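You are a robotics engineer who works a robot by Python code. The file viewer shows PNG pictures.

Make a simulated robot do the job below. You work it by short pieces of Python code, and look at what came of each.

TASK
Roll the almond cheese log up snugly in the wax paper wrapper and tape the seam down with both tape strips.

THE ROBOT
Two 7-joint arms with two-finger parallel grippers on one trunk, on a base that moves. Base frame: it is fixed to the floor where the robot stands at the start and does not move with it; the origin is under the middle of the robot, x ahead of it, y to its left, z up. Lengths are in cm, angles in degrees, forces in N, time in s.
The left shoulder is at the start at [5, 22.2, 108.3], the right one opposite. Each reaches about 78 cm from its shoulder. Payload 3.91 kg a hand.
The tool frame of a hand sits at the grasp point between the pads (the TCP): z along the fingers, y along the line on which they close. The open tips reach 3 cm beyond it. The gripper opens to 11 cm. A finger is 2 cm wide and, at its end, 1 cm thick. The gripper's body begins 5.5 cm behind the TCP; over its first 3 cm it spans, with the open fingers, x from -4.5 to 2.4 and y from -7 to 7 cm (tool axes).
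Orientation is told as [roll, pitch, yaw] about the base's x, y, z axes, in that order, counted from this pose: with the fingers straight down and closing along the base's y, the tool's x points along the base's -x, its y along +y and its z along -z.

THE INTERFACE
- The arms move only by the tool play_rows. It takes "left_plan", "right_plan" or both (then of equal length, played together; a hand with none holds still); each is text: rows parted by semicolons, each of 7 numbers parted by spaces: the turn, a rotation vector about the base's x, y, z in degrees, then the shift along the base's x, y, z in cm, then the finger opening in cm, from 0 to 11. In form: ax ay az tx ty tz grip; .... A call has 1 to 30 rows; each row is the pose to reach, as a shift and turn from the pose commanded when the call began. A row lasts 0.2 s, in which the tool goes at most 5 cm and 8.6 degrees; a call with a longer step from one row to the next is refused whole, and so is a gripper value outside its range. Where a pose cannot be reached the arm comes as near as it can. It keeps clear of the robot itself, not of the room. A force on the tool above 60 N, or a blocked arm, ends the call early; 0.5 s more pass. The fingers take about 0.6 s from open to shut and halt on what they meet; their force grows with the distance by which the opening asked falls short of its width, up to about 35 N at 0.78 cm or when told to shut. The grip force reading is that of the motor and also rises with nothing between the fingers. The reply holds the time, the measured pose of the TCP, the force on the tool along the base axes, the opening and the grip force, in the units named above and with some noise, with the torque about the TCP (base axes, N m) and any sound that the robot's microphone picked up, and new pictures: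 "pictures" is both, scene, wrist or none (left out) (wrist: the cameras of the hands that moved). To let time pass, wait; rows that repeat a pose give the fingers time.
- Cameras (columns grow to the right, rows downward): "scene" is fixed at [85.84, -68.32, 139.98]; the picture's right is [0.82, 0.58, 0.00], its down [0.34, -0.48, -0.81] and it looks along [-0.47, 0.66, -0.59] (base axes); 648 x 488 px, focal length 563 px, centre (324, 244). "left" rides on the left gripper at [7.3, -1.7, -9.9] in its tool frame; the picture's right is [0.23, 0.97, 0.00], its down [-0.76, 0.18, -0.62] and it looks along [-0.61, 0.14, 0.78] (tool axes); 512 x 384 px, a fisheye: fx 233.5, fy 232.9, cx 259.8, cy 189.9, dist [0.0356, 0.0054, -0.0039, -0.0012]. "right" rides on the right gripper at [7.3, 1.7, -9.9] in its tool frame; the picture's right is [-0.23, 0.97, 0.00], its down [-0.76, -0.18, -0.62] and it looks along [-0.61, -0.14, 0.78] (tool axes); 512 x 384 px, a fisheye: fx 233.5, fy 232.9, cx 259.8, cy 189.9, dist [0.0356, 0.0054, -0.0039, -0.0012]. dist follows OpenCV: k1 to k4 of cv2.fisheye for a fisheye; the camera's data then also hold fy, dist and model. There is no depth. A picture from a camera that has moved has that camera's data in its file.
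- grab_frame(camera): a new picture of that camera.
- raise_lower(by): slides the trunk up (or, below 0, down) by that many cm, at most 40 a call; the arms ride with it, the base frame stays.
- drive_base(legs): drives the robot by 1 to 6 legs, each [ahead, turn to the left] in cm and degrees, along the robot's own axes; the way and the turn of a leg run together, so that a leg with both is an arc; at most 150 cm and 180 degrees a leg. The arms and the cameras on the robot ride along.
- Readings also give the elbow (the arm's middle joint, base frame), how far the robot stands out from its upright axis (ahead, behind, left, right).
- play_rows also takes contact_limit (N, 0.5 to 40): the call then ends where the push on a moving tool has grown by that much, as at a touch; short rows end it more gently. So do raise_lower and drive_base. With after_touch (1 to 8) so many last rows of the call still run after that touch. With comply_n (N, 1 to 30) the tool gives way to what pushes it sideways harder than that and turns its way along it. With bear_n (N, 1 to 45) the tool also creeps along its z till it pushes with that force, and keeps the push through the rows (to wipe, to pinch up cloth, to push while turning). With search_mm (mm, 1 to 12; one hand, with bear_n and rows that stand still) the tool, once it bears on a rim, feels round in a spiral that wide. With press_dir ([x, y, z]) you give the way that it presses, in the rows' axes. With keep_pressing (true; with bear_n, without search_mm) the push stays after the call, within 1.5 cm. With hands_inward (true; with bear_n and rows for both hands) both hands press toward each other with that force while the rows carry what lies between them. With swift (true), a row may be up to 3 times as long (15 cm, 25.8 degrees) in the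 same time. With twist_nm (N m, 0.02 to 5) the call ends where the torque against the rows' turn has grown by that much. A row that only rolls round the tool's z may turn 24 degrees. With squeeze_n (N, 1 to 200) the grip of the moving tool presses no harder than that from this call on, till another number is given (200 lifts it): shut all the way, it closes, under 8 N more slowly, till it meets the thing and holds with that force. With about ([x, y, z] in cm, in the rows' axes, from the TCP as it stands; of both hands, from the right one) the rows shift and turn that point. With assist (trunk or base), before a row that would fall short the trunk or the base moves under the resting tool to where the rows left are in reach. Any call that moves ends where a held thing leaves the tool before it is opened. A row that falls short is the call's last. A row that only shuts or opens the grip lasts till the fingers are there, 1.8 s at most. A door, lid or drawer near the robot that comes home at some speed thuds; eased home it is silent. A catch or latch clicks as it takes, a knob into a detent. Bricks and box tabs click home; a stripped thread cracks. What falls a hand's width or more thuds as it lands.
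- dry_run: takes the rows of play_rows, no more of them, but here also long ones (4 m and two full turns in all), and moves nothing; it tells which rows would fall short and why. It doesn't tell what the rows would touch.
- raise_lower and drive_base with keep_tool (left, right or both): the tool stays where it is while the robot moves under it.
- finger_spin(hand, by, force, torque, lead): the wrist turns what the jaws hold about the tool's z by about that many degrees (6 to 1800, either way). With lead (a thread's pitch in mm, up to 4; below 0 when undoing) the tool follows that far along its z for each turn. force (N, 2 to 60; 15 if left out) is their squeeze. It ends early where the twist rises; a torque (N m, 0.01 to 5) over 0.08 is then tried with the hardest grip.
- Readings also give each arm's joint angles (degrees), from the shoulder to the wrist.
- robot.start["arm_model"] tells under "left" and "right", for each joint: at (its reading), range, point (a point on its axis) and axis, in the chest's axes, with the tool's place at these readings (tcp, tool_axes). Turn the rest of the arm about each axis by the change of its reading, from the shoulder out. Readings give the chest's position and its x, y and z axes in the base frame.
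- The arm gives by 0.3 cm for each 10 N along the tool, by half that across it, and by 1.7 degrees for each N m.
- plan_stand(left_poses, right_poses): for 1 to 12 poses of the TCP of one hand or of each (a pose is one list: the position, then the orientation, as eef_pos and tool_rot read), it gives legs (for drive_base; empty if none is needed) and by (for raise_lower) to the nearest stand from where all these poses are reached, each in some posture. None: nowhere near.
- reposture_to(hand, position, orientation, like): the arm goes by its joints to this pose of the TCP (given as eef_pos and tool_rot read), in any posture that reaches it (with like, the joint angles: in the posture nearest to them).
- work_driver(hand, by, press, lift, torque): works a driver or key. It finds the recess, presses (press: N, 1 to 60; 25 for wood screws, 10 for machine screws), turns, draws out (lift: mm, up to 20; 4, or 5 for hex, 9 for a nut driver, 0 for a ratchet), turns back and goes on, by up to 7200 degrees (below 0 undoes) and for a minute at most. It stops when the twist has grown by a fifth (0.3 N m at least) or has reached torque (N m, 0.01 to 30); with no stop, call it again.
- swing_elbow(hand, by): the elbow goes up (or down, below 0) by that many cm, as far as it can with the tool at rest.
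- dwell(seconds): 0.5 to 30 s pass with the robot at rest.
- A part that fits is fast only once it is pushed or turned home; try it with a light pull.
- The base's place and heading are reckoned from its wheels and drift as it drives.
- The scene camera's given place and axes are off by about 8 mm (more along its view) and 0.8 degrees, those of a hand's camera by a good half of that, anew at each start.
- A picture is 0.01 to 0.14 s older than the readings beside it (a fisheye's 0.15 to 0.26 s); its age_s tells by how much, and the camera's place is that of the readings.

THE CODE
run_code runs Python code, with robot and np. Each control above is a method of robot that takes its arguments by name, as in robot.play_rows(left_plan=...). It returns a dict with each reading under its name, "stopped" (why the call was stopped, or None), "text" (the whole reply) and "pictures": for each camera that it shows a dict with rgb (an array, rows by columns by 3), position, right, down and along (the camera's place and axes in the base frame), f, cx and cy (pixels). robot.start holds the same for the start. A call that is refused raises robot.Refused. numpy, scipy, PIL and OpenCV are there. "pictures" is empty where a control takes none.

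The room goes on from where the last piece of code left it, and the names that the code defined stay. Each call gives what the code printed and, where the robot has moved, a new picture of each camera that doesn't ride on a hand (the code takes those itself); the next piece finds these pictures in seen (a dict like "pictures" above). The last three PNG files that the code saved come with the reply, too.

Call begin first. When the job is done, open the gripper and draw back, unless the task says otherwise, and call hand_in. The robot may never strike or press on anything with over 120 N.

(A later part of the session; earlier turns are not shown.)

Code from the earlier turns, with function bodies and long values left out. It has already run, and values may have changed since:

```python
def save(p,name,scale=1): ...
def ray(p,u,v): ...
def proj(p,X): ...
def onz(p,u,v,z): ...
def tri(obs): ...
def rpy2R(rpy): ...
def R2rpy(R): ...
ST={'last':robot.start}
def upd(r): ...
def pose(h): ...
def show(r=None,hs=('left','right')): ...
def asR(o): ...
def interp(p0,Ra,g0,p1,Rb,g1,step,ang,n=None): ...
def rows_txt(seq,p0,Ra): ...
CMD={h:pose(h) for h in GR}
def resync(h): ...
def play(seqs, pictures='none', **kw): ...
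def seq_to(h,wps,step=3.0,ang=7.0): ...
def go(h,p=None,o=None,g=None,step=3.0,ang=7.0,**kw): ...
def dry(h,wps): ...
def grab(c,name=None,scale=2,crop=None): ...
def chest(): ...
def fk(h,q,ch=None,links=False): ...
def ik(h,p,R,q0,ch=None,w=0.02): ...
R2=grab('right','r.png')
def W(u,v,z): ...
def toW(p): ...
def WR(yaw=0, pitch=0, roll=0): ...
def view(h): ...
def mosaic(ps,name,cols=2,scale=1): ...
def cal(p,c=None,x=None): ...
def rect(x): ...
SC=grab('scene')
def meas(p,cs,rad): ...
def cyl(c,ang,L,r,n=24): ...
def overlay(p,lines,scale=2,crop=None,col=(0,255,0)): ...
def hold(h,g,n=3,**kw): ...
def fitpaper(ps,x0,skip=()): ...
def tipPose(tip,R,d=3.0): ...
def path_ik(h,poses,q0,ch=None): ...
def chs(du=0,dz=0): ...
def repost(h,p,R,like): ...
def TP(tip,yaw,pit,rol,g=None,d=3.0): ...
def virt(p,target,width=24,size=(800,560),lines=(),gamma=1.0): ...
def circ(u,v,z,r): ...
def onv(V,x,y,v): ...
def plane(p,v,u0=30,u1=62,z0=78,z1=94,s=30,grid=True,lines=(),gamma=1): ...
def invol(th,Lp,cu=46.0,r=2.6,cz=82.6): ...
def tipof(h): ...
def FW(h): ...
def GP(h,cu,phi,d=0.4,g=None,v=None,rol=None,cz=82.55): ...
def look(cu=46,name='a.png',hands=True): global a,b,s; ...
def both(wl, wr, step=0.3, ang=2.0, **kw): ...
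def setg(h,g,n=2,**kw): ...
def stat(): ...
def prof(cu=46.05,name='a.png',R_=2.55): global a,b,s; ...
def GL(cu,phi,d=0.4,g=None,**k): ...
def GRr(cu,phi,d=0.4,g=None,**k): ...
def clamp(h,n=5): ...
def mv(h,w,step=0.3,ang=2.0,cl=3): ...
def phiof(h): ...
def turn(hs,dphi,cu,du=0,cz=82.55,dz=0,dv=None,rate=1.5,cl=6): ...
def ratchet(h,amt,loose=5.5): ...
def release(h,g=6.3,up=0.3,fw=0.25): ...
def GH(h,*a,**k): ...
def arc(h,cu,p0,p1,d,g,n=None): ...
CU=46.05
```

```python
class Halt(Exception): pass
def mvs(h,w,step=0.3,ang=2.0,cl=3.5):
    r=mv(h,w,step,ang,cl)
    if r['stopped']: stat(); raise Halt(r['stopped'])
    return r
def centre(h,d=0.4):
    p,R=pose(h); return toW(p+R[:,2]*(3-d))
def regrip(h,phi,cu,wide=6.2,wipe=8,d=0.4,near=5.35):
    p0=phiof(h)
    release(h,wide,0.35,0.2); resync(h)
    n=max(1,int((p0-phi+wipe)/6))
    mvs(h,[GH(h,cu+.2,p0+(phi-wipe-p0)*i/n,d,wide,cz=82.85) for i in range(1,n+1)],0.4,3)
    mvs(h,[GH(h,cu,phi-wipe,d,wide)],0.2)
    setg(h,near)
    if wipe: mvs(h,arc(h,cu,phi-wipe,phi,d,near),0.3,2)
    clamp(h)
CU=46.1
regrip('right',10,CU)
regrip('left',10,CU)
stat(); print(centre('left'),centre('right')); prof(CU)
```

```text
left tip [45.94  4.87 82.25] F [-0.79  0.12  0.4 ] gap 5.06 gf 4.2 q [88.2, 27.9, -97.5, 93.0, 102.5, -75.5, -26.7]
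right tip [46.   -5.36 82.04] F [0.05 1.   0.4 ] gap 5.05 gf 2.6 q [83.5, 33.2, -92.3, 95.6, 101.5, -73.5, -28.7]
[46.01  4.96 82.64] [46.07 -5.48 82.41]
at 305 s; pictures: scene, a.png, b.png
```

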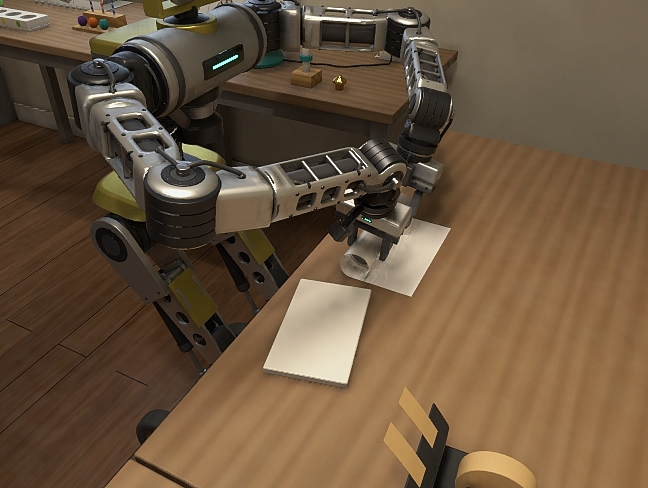

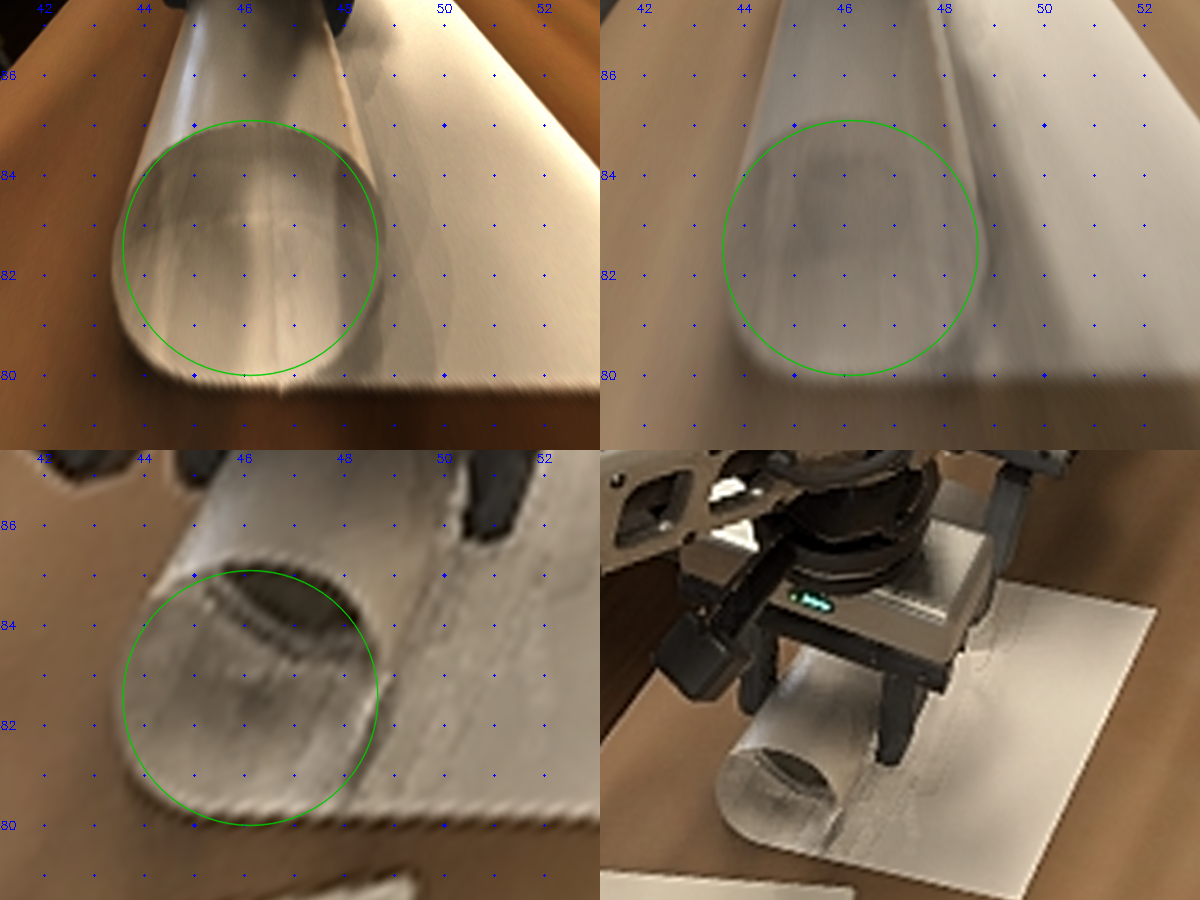

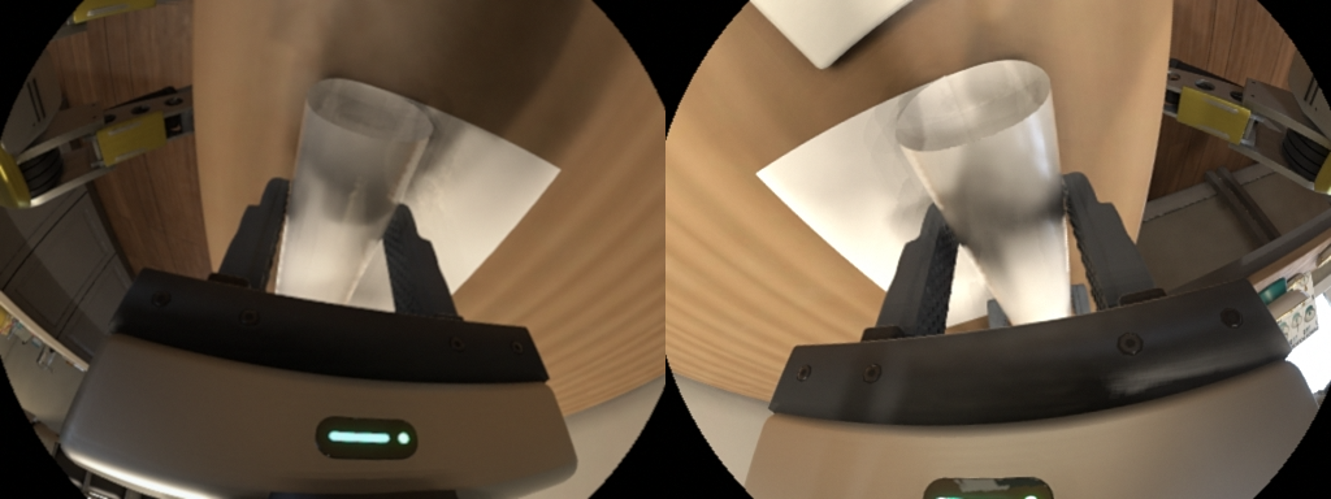

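```python
turn(['left','right'],20,46.05)
stat(); print(centre('left'),centre('right')); prof(CU)
```

```text
left tip [45.94  4.93 82.23] F [-0.39  0.76  0.5 ] gap 5.12 gf 6.2 q [83.4, 19.9, -94.5, 70.9, 116.8, -90.8, -37.4]
right tip [45.89 -5.46 82.18] F [ 0.14  0.99 -0.7 ] gap 5.15 gf 4.3 q [79.9, 24.8, -89.8, 74.3, 116.4, -88.7, -37.1]
[46.13  5.01 82.57] [46.08 -5.59 82.51]
at 310 s; pictures: scene, a.png, b.png
```

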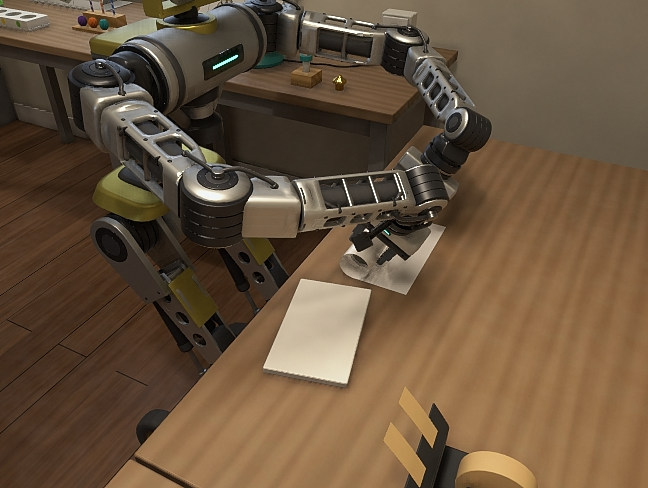

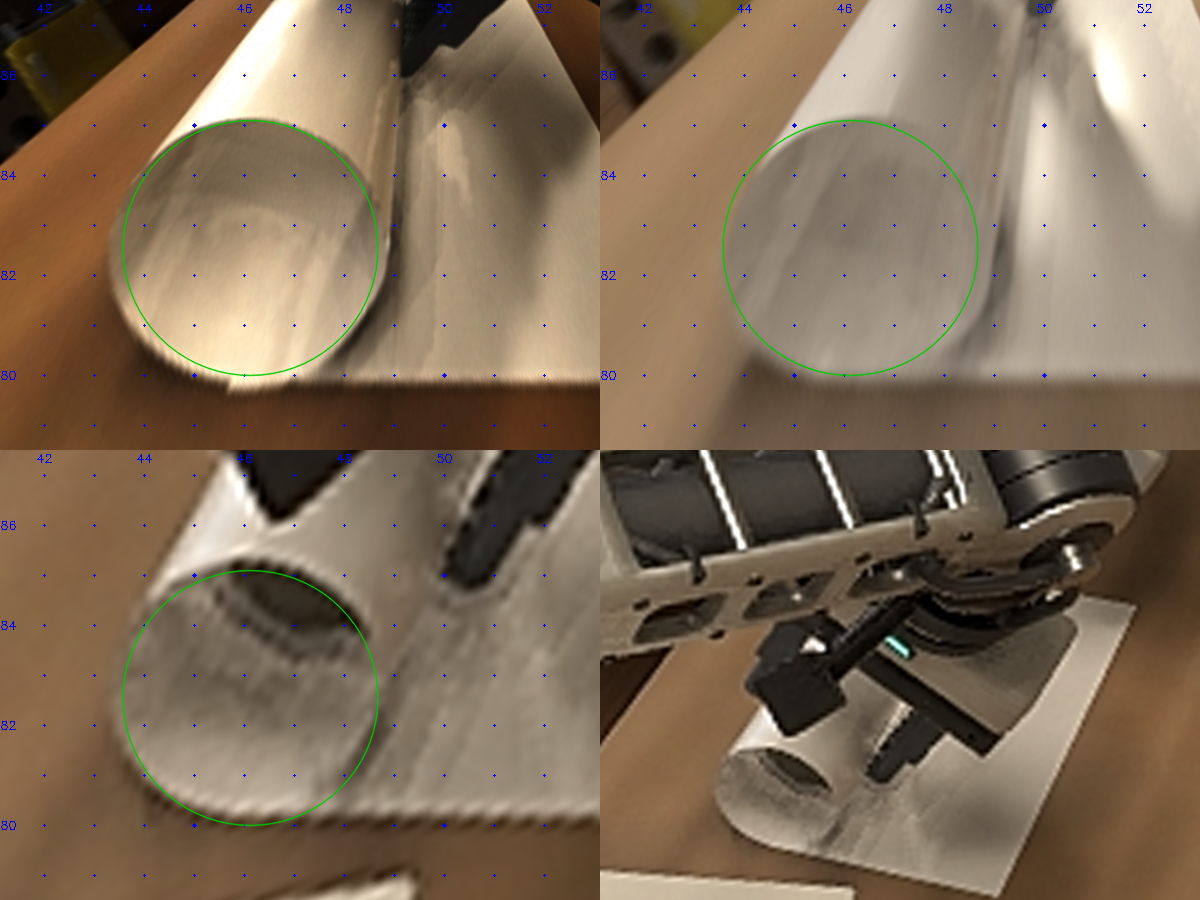

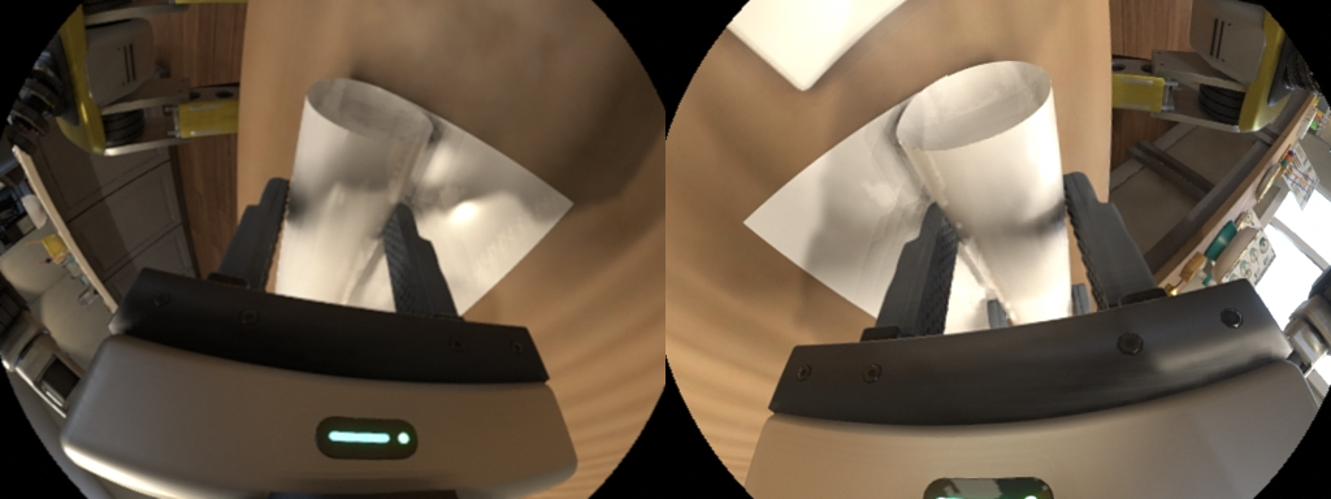

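```python
def regrip2(h,phi,cu,wide=6.3,d=0.4,near=5.6,cz=82.55):
    p0=phiof(h)
    release(h,wide,0.4,0.2 if p0>0 else -0.2); resync(h)
    n=max(1,int(abs(p0-phi)/6))
    mvs(h,[GH(h,cu+.2*(1-2*i/n)*np.sign(p0-phi),p0+(phi-p0)*i/n,d,wide,cz=cz+.4) for i in range(1,n+1)],0.5,3.5)
    setg(h,near+.2)
    resync(h)
    mvs(h,[GH(h,cu,phi,d,near+.2,cz=cz)],0.15)
    clamp(h)
regrip2('right',-26,CU); regrip2('left',-26,CU)
stat(); print(centre('left'),centre('right'))
r=turn(['left','right'],55,46.1,rate=2)
stat(); print(centre('left'),centre('right')); prof(CU)
```

```text
left tip [46.24  4.9  82.22] F [-0.35  0.35  0.3 ] gap 5.07 gf 3.7 q [91.4, 34.1, -106.8, 122.9, 54.1, -65.2, 6.3]
right tip [46.27 -5.64 82.04] F [-0.17  0.23 -0.3 ] gap 5.05 gf 2.6 q [83.5, 41.5, -100.1, 124.4, 51.7, -61.5, -1.0]
[46.07  4.98 82.57] [46.11 -5.77 82.39]
left tip [45.84  4.92 82.2 ] F [ 1.36  1.01 -0.2 ] gap 5.1 gf 3.8 q [83.2, 20.4, -95.2, 72.0, 116.4, -89.0, -37.2]
right tip [45.91 -5.58 82.07] F [-0.1   0.01 -0.7 ] gap 5.08 gf 3.6 q [79.5, 25.3, -90.4, 75.0, 115.4, -87.2, -38.0]
[46.02  5.01 82.54] [46.1  -5.71 82.4 ]
at 338 s; pictures: scene, a.png, b.png
```

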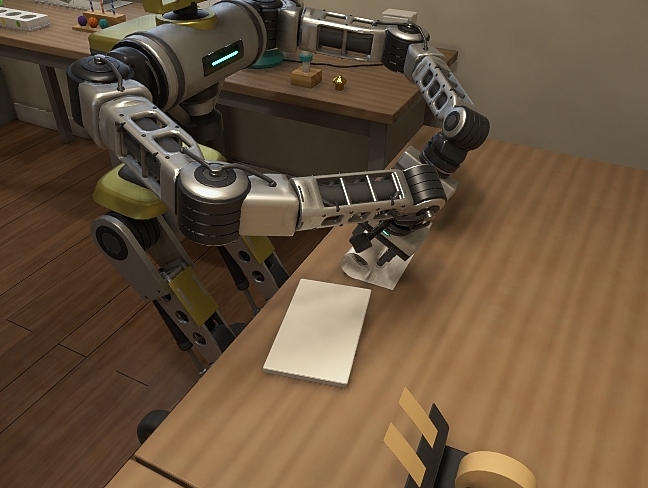

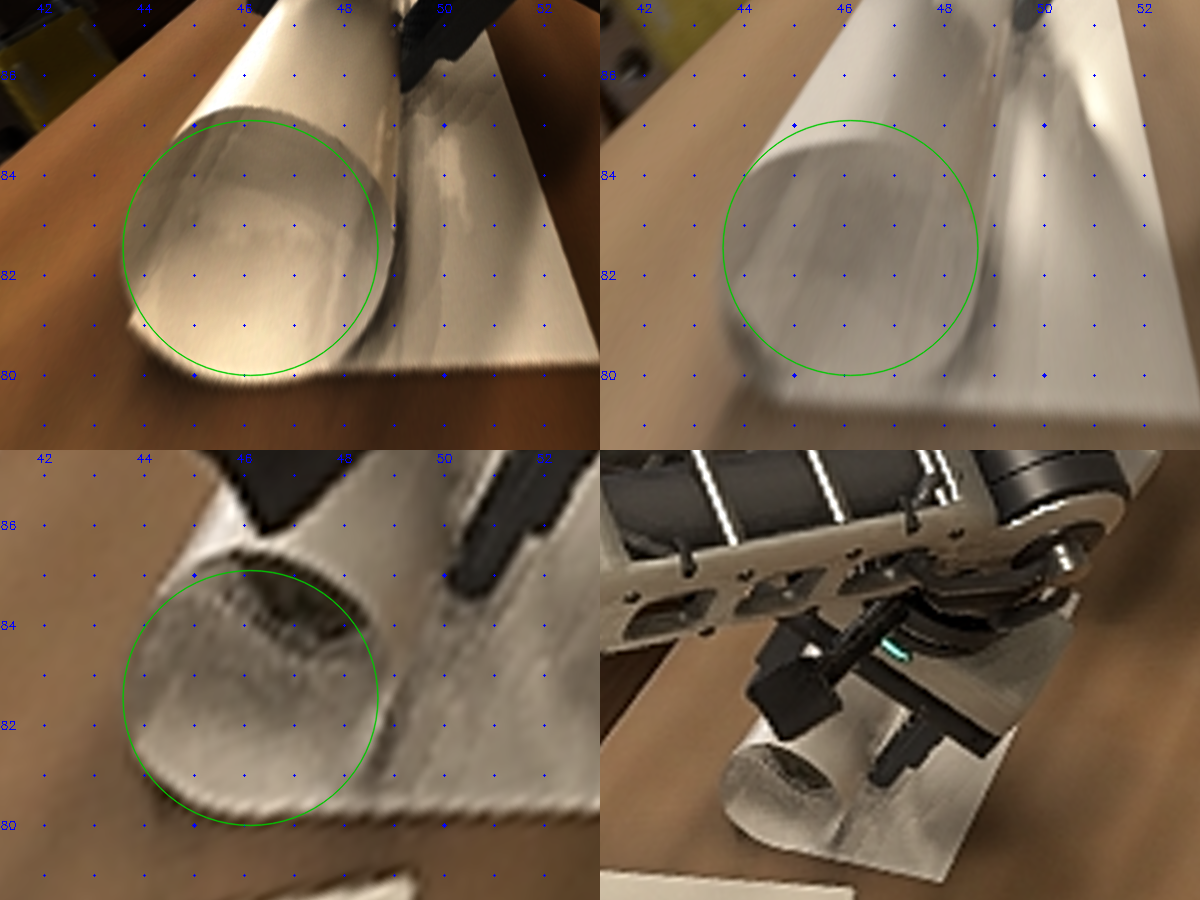

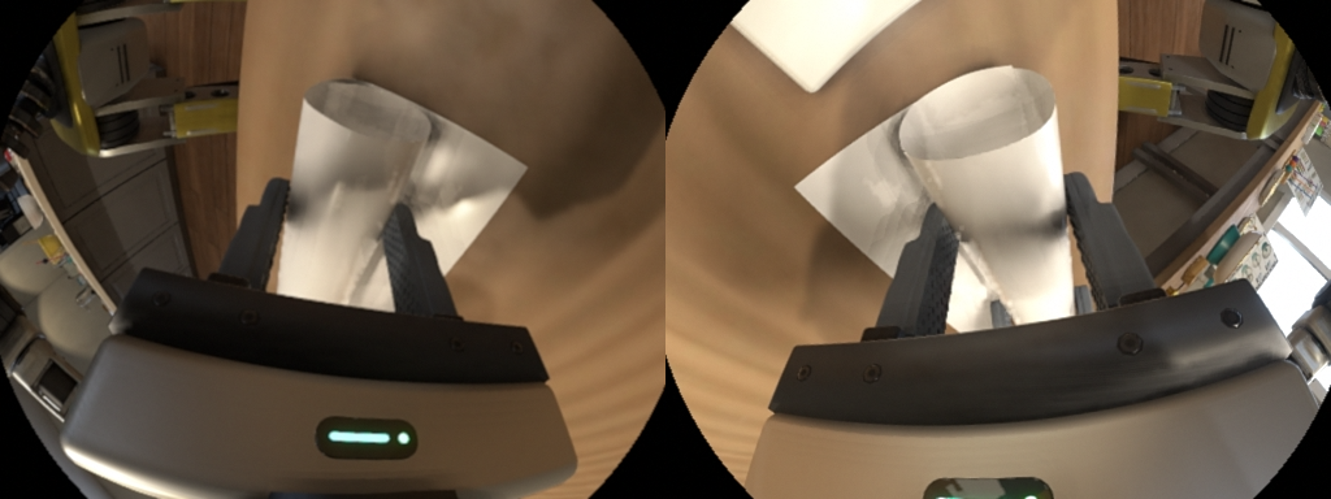

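```python
regrip2('left',-26,CU); regrip2('right',-26,CU)
print(centre('left'),centre('right'))
r=turn(['left','right'],55,46.1,rate=2)
stat(); print(centre('left'),centre('right')); prof(CU)
```

```text
[46.05  5.12 82.49] [46.1  -5.54 82.57]
left tip [45.94  5.08 82.17] F [ 0.25 -0.34  0.6 ] gap 5.15 gf 6.6 q [83.9, 20.2, -96.4, 71.7, 117.5, -88.9, -38.1]
right tip [45.94 -5.41 82.15] F [ 0.06  0.4  -0.1 ] gap 5.18 gf 5.7 q [80.5, 24.9, -91.5, 74.7, 116.5, -86.9, -38.0]
[46.13  5.17 82.51] [46.12 -5.54 82.49]
at 362 s; pictures: scene, a.png, b.png
```

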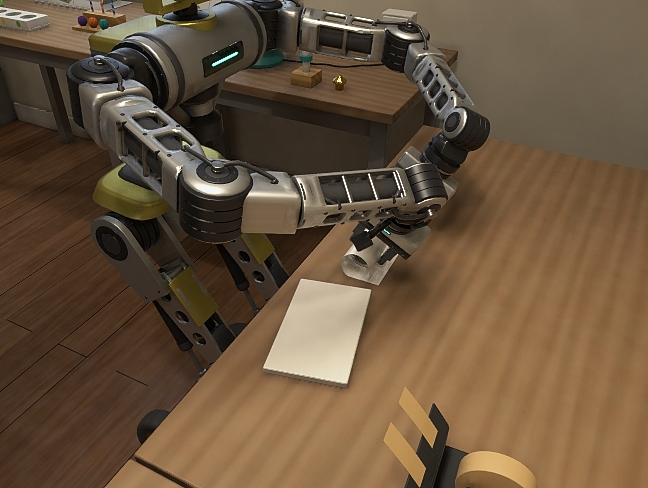

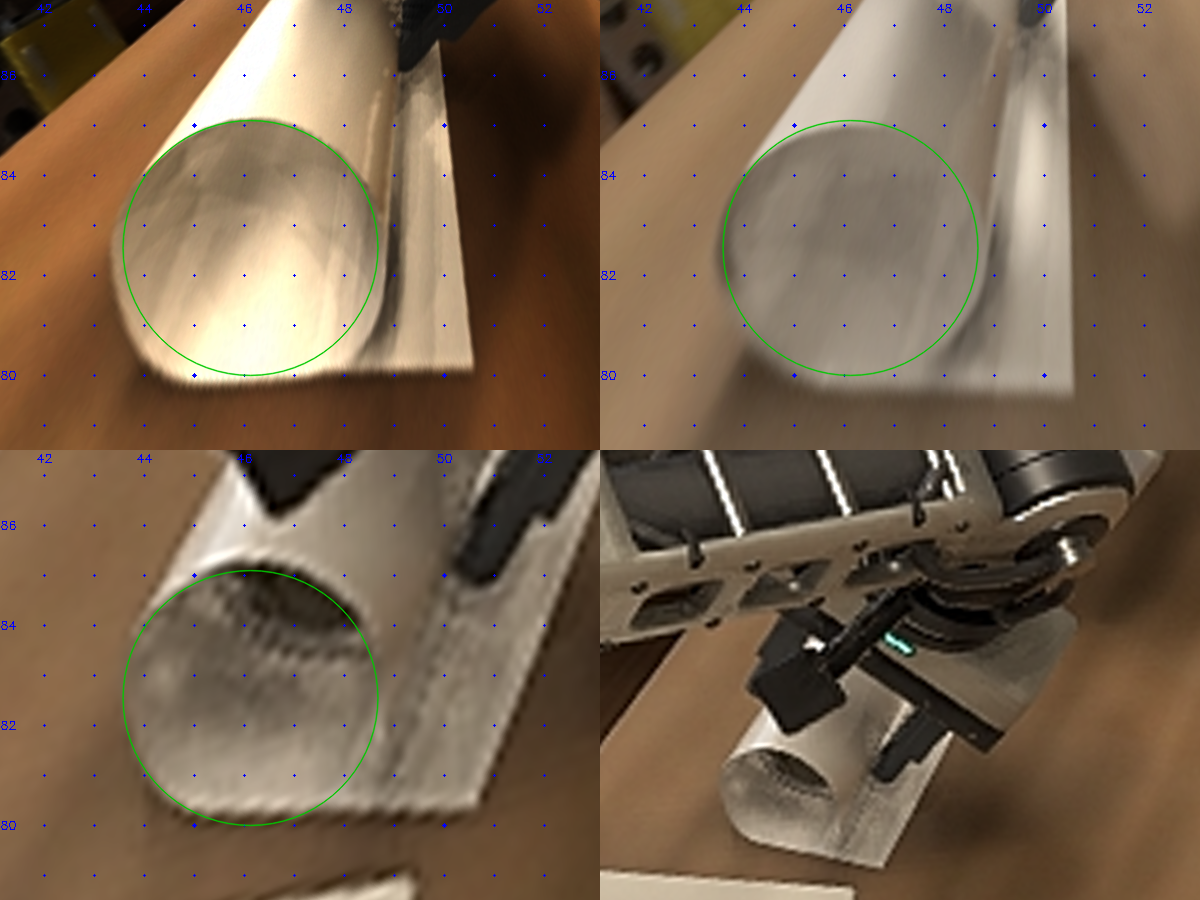

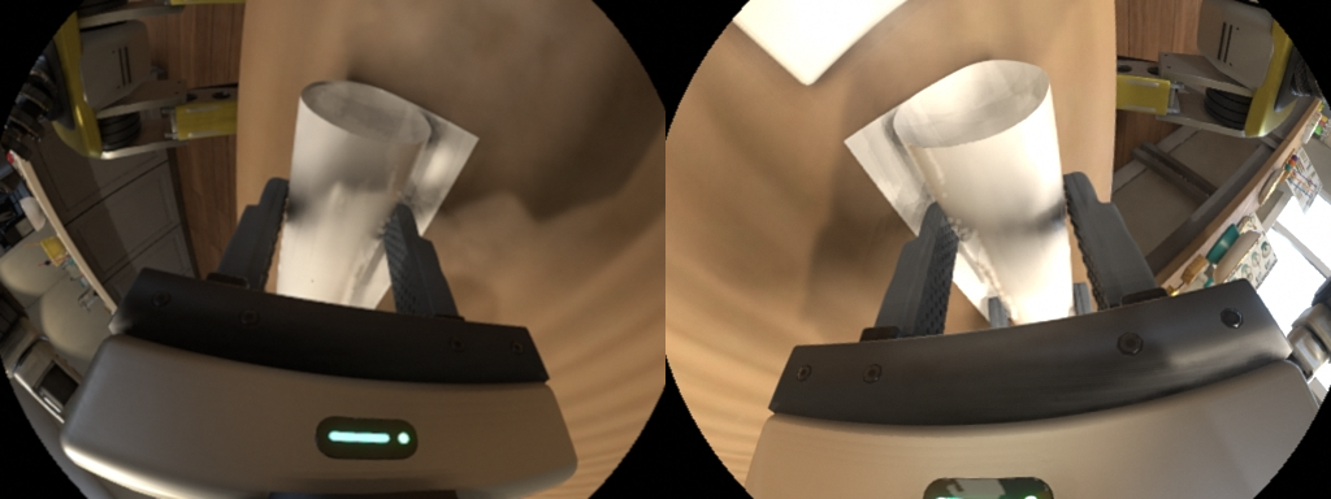

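```python
release('right',6.5,0.4,0.2); resync('right')
mvs('right',[GRr(CU,20,-1.0,7.0,cz=83),GRr(CU,5,-5.5,7.5,cz=83)],0.6,3)
go('right',W(48,-14,96),WR(90,0,18),8.0,step=2,ang=4)
q=cal(SC)
s=grab('scene','s.png',5,(360,370,560,488))
# strip corners from the scene picture and the earlier right-hand view
def sp(x,y): return (q,360+(x+.5)/5-.5,370+(y+.5)/5-.5)
R2['hand']='right'; q2=cal(R2)
for n,(a_,b_) in {'s1 tip a':((227,84),(573,279)),'s1 tip b':((193,162),(533,301)),'s2 tip a':((154,260),(495,315)),'s2 tip b':((117,350),(465,329))}.items():
    X,e=tri([sp(*a_),(q2,b_[0]/2,b_[1]/2)]); print(n,toW(X),e)
```

```text
s1 tip a [ 64.68 -39.34  92.27] [0.17, 0.17]
s1 tip b [ 64.84 -41.99  92.64] [0.15, 0.15]
s2 tip a [ 64.99 -44.65  92.56] [0.15, 0.15]
s2 tip b [ 65.15 -47.02  92.64] [0.17, 0.17]
at 368 s; pictures: scene, s.png
```

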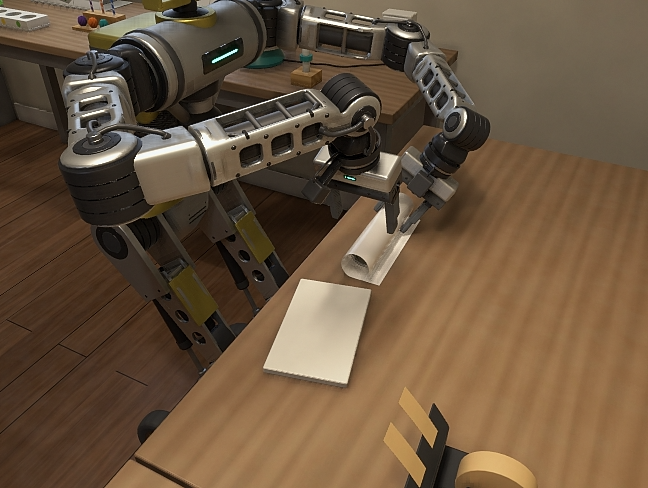

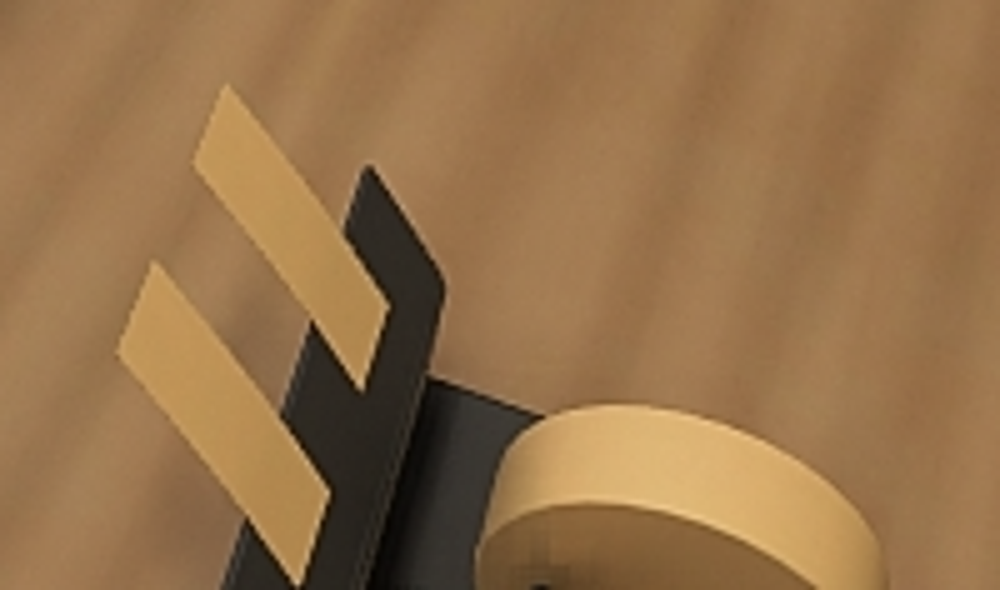

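```python
ws=[TP((54,-28,99),90,-20,15,8),TP((66,-36,99),90,-15,10,8),TP((62,-41,97),90,-45,0,8),TP((62,-47,96),90,-45,15,8)]
dry('right',ws)
TV=[]
for i,w in enumerate(ws):
    play({'right':seq_to('right',[w],2.5,5)})
    if i: TV.append(view('right')); show(hs=['right'])
mosaic([virt(p,(67,-43,90),18,(660,480)) for p in TV]+[TV[1]],'a.png',2)
```

```text
every row is in reach
right pos [69.87, -26.67, 101.8] rot [-15.1, -9.6, 100.9] F [-0.4, 0.2, 0.0] T [-0.01, 0.03, 0.04] gap 7.97 gf 0.1 q [96.5, 41.4, -79.8, 47.0, 92.1, -88.2, -85.2]
right pos [65.37, -31.83, 98.95] rot [-45.0, 0.1, 98.5] F [-0.3, 0.6, 0.0] T [-0.01, 0.01, 0.0] gap 7.97 gf 0.1 q [87.1, 73.5, -82.4, 96.3, 69.9, -53.9, -61.6]
right pos [66.28, -38.55, 97.89] rot [-45.9, -10.8, 108.9] F [0.2, -0.1, -0.1] T [0.0, 0.03, 0.02] gap 7.97 gf 0.0 q [81.2, 75.5, -77.3, 75.4, 106.7, -50.4, -103.1]
at 376 s; pictures: scene, a.png
```

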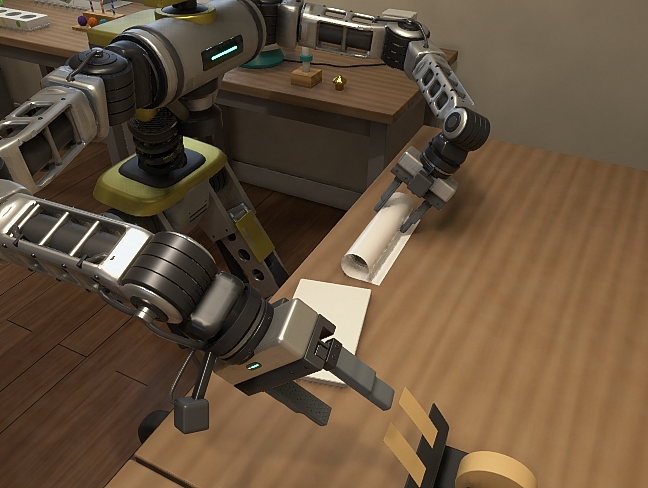

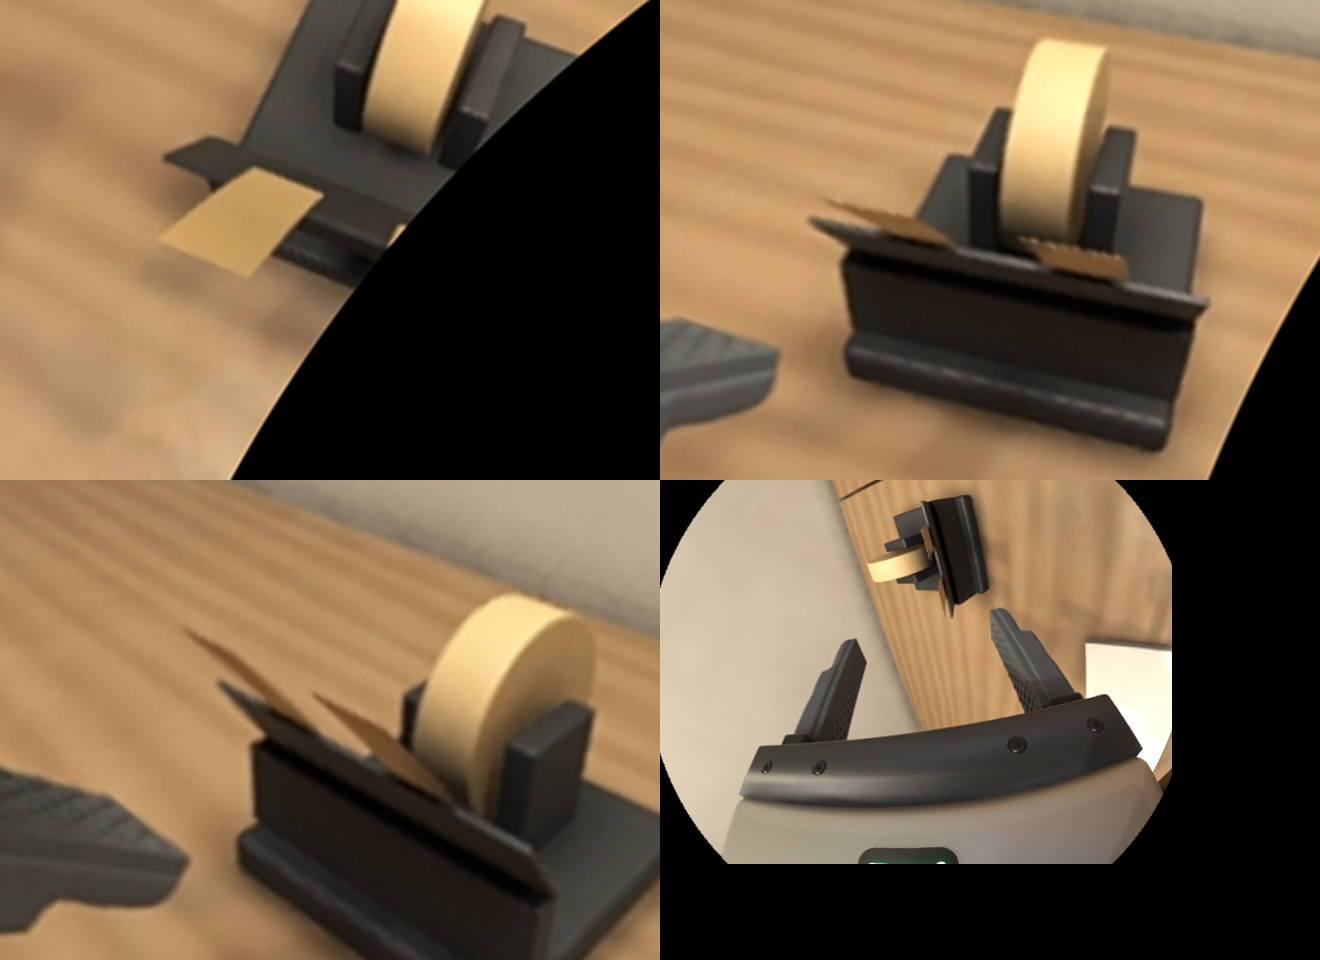

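```python
VV=[virt(p,(67,-43,90),18,(660,480)) for p in TV]
# refine the scene camera against the drifted frame is not needed: it was fitted after the drive
obs={'s1 tip a':[sp(227,84),(VV[0],158,238),(VV[2],183,146),(VV[1],823-660,198)],
's1 tip b':[sp(193,162),(VV[0],249,277)],
's1 root a':[sp(390,306),(VV[0],252,166)],
's1 root b':[sp(362,392),(VV[0],323,194)],
's2 tip a':[sp(154,260),(VV[2],312,212),(VV[1],1012-660,238)],
's2 tip b':[sp(117,350),(VV[1],1127-660,256)],
'blade a':[sp(369,164),(VV[0],162,158),(VV[2],218,202),(VV[1],808-660,218)]}
T={}
for k,o in obs.items():
    X,e=tri(o); T[k]=toW(X); print(k,T[k],e)
d=(T['s1 root a']+T['s1 root b']-T['s1 tip a']-T['s1 tip b'])/2
print(d,np.linalg.norm(d),np.degrees(np.arctan2(-d[2],np.hypot(d[0],d[1]))),np.degrees(np.arctan2(d[1],d[0])))
```

```text
s1 tip a [ 64.66 -39.6   92.38] [0.04, 0.04, 0.09, 0.06]
s1 tip b [ 64.73 -41.98  92.43] [0.0, 0.0]
s1 root a [ 68.99 -39.19  86.62] [0.05, 0.05]
s1 root b [ 69.11 -41.73  86.74] [0.02, 0.02]
s2 tip a [ 64.94 -44.46  92.3 ] [0.14, 0.12, 0.18]
s2 tip b [ 65.04 -46.98  92.47] [0.07, 0.07]
blade a [ 67.51 -36.98  88.45] [0.1, 0.09, 0.04, 0.15]
[ 4.35  0.33 -5.72] 7.199310656146335 52.668432703994355 4.316829173101274
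at 376 s; pictures: none, as the robot has not moved
```

```python
play({'right':seq_to('right',[TP((58,-36,101),90,-35,10,7),TP((48,-16,96),90,-20,18,7),GRr(CU,-20,-6.5,7.0)],2.5,5)})
resync('right')
mvs('right',[GRr(CU,-24,-1,6.6,cz=82.8),GRr(CU,-26,0.4,6.2,cz=82.95)],0.4,2)
setg('right',5.8); resync('right'); mvs('right',[GRr(CU,-26,0.4,5.8)],0.15); clamp('right')
regrip2('left',-26,CU)
print(centre('left'),centre('right'))
r=turn(['left','right'],55,CU,du=2.3,rate=2); CU+=2.3
stat(); print(centre('left'),centre('right')); prof(CU)
```

```text
[46.06  5.13 82.51] [46.01 -5.6  82.75]
left tip [48.11  4.88 82.15] F [ 0.37 -0.26  3.1 ] gap 5.13 gf 4.4 q [82.6, 16.1, -96.6, 62.4, 116.7, -90.5, -43.1]
right tip [48.23 -5.51 82.39] F [0.06 0.4  0.  ] gap 5.12 gf 4.4 q [76.6, 21.7, -86.1, 66.7, 111.7, -90.6, -41.5]
[48.3   4.96 82.49] [48.41 -5.63 82.73]
at 405 s; pictures: scene, a.png, b.png
```

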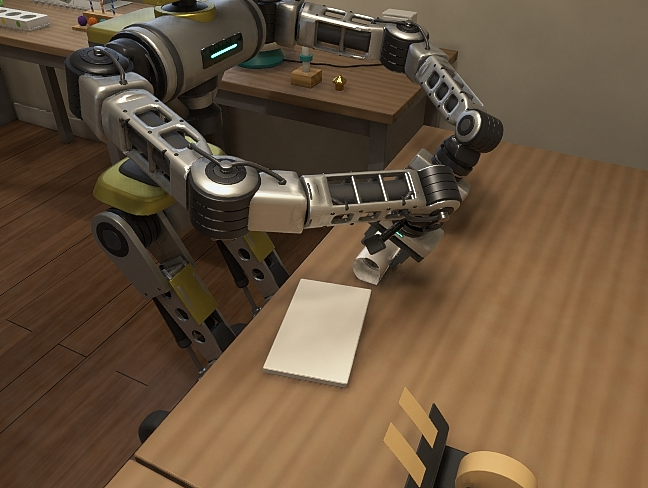

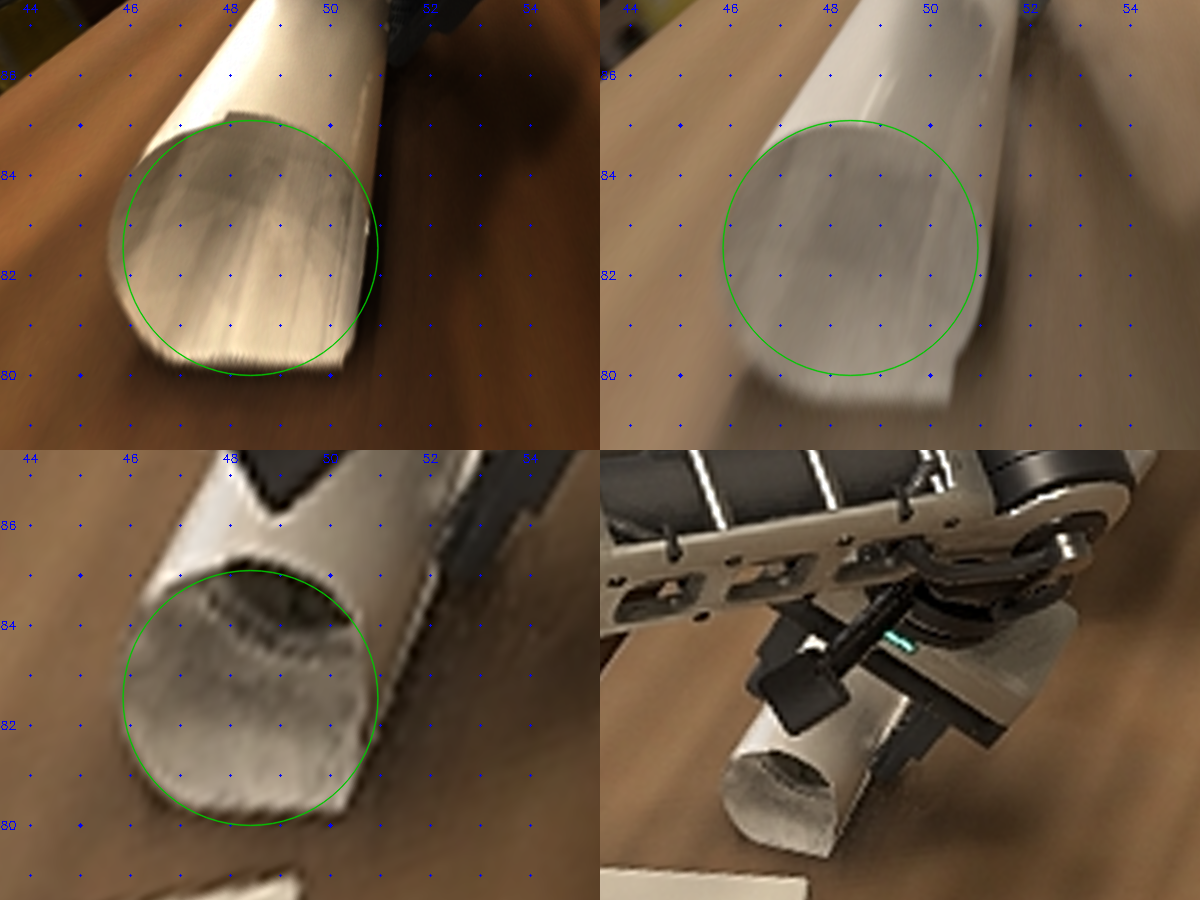

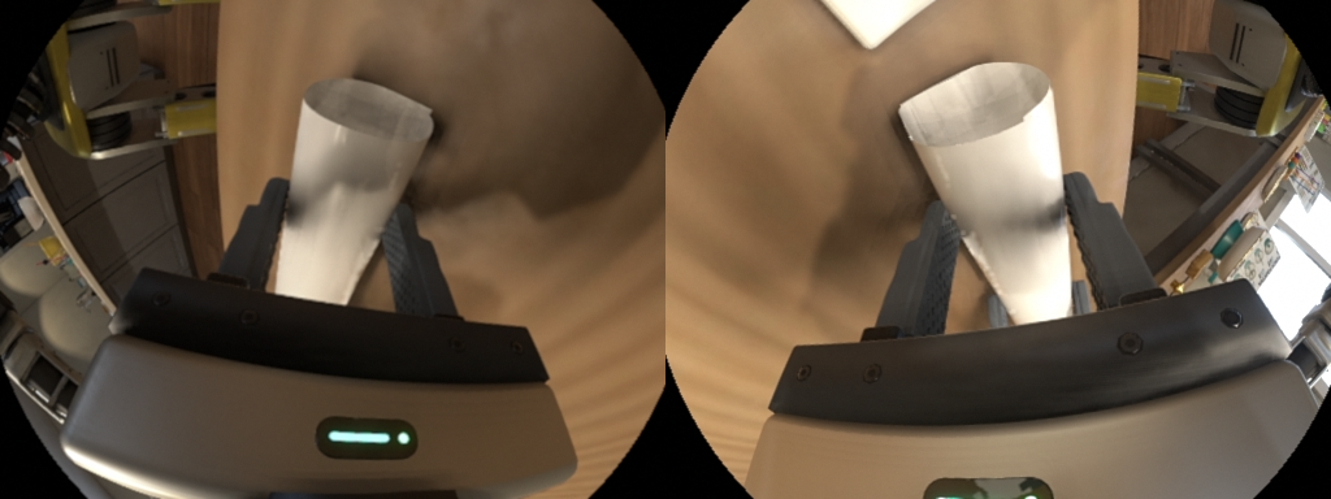

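```python
regrip2('right',-26,CU); regrip2('left',-26,CU)
print(centre('left'),centre('right'))
r=turn(['left','right'],55,CU,du=1.6,rate=2); CU+=1.6
stat(); print(centre('left'),centre('right')); prof(CU)
```

```text
[48.37  5.05 82.53] [48.27 -5.61 82.61]
left tip [49.62  5.01 82.24] F [ 0.13  0.18 -0.8 ] gap 5.18 gf 5.9 q [83.5, 13.5, -97.8, 56.2, 118.3, -92.0, -46.0]
right tip [49.67 -5.49 82.2 ] F [-0.26 -1.07  0.1 ] gap 5.12 gf 6.5 q [77.7, 18.8, -87.0, 60.0, 113.0, -92.1, -45.0]
[49.81  5.1  82.58] [49.85 -5.61 82.53]
at 432 s; pictures: scene, a.png, b.png
```

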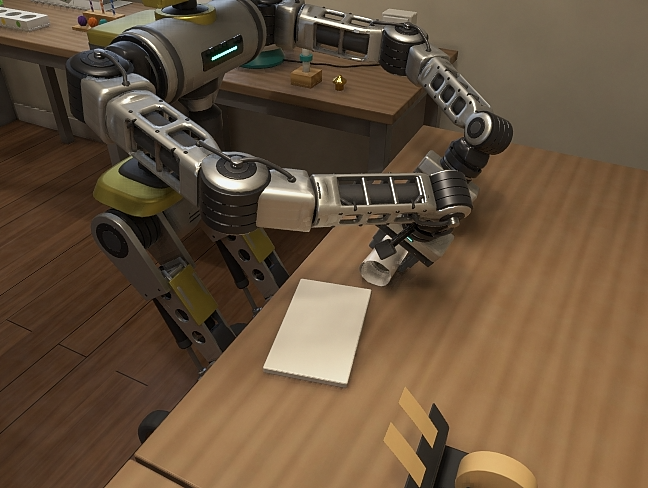

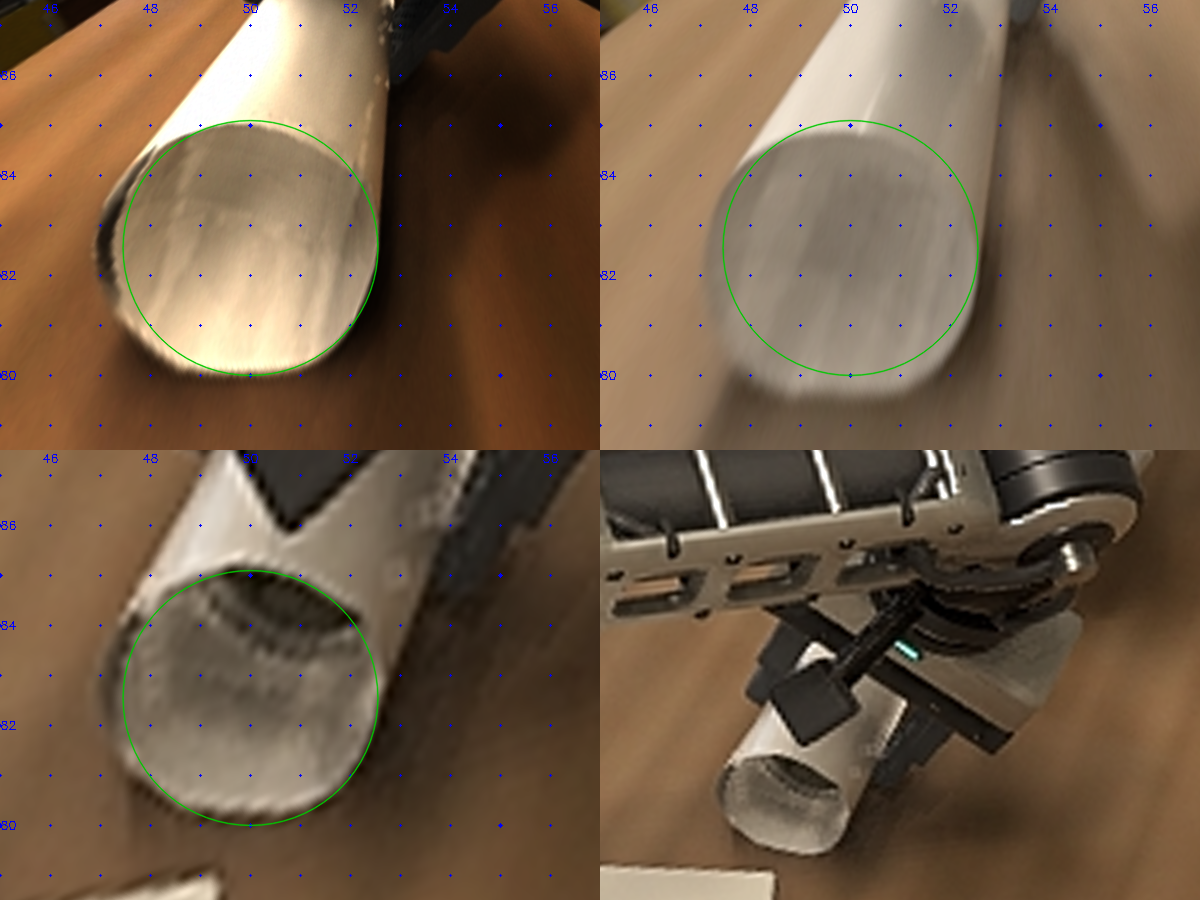

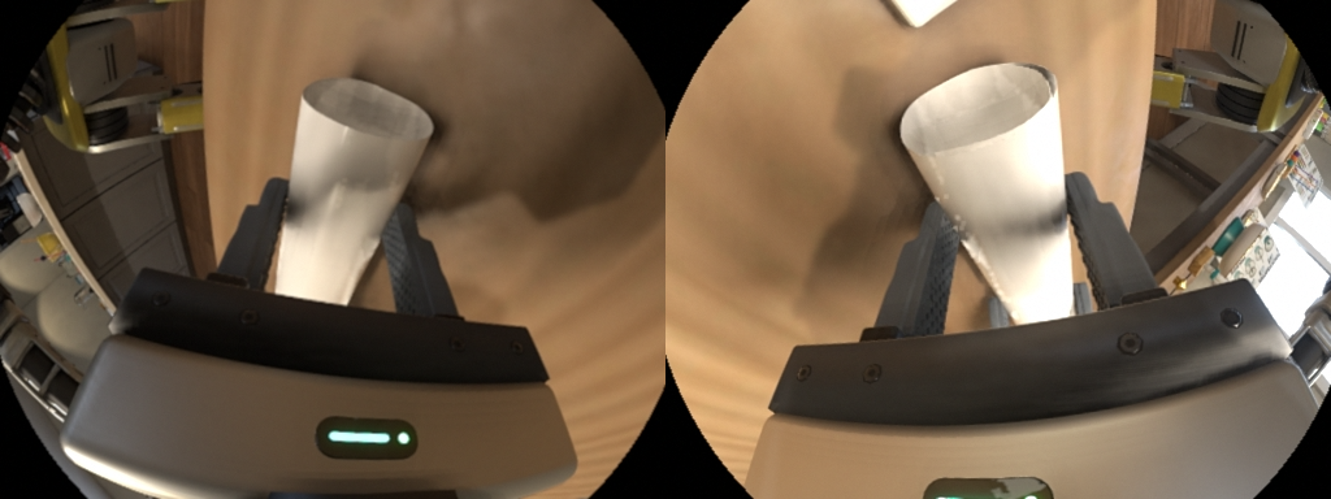

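```python
def setboth(g,n=3,**kw):
    return play({h:[(CMD[h][0],CMD[h][1],g)]*n for h in ('left','right')},**kw)
CU=49.85
setboth(5.5); stat()
setboth(5.38); resync('left');resync('right')
ph=np.linspace(29,-26,12)[1:]
both([GL(CU,p,0.35,5.38) for p in ph],[GRr(CU,p,0.35,5.38) for p in ph],step=0.3,ang=2.5,contact_limit=4)
stat(); print(centre('left'),centre('right')); prof(CU)
```

```text
left tip [49.7   4.99 82.34] F [0.82 0.08 0.2 ] gap 5.48 gf 0.2 q [83.6, 13.6, -97.7, 56.3, 118.3, -91.9, -46.0]
right tip [49.68 -5.51 82.22] F [-0.1   0.01  0.  ] gap 5.52 gf 0.1 q [77.7, 18.7, -86.9, 59.9, 113.0, -92.3, -45.0]
left tip [50.1   4.84 82.19] F [ 0.2  -0.74  0.1 ] gap 5.4 gf 0.9 q [90.9, 31.5, -109.2, 113.3, 56.0, -59.3, 1.0]
right tip [50.04 -5.4  82.3 ] F [-0.68 -0.51  0.5 ] gap 5.4 gf 0.1 q [78.0, 39.6, -95.3, 114.9, 53.5, -59.5, -9.6]
[49.93  4.92 82.54] [49.88 -5.53 82.64]
at 444 s; pictures: scene, a.png, b.png
```

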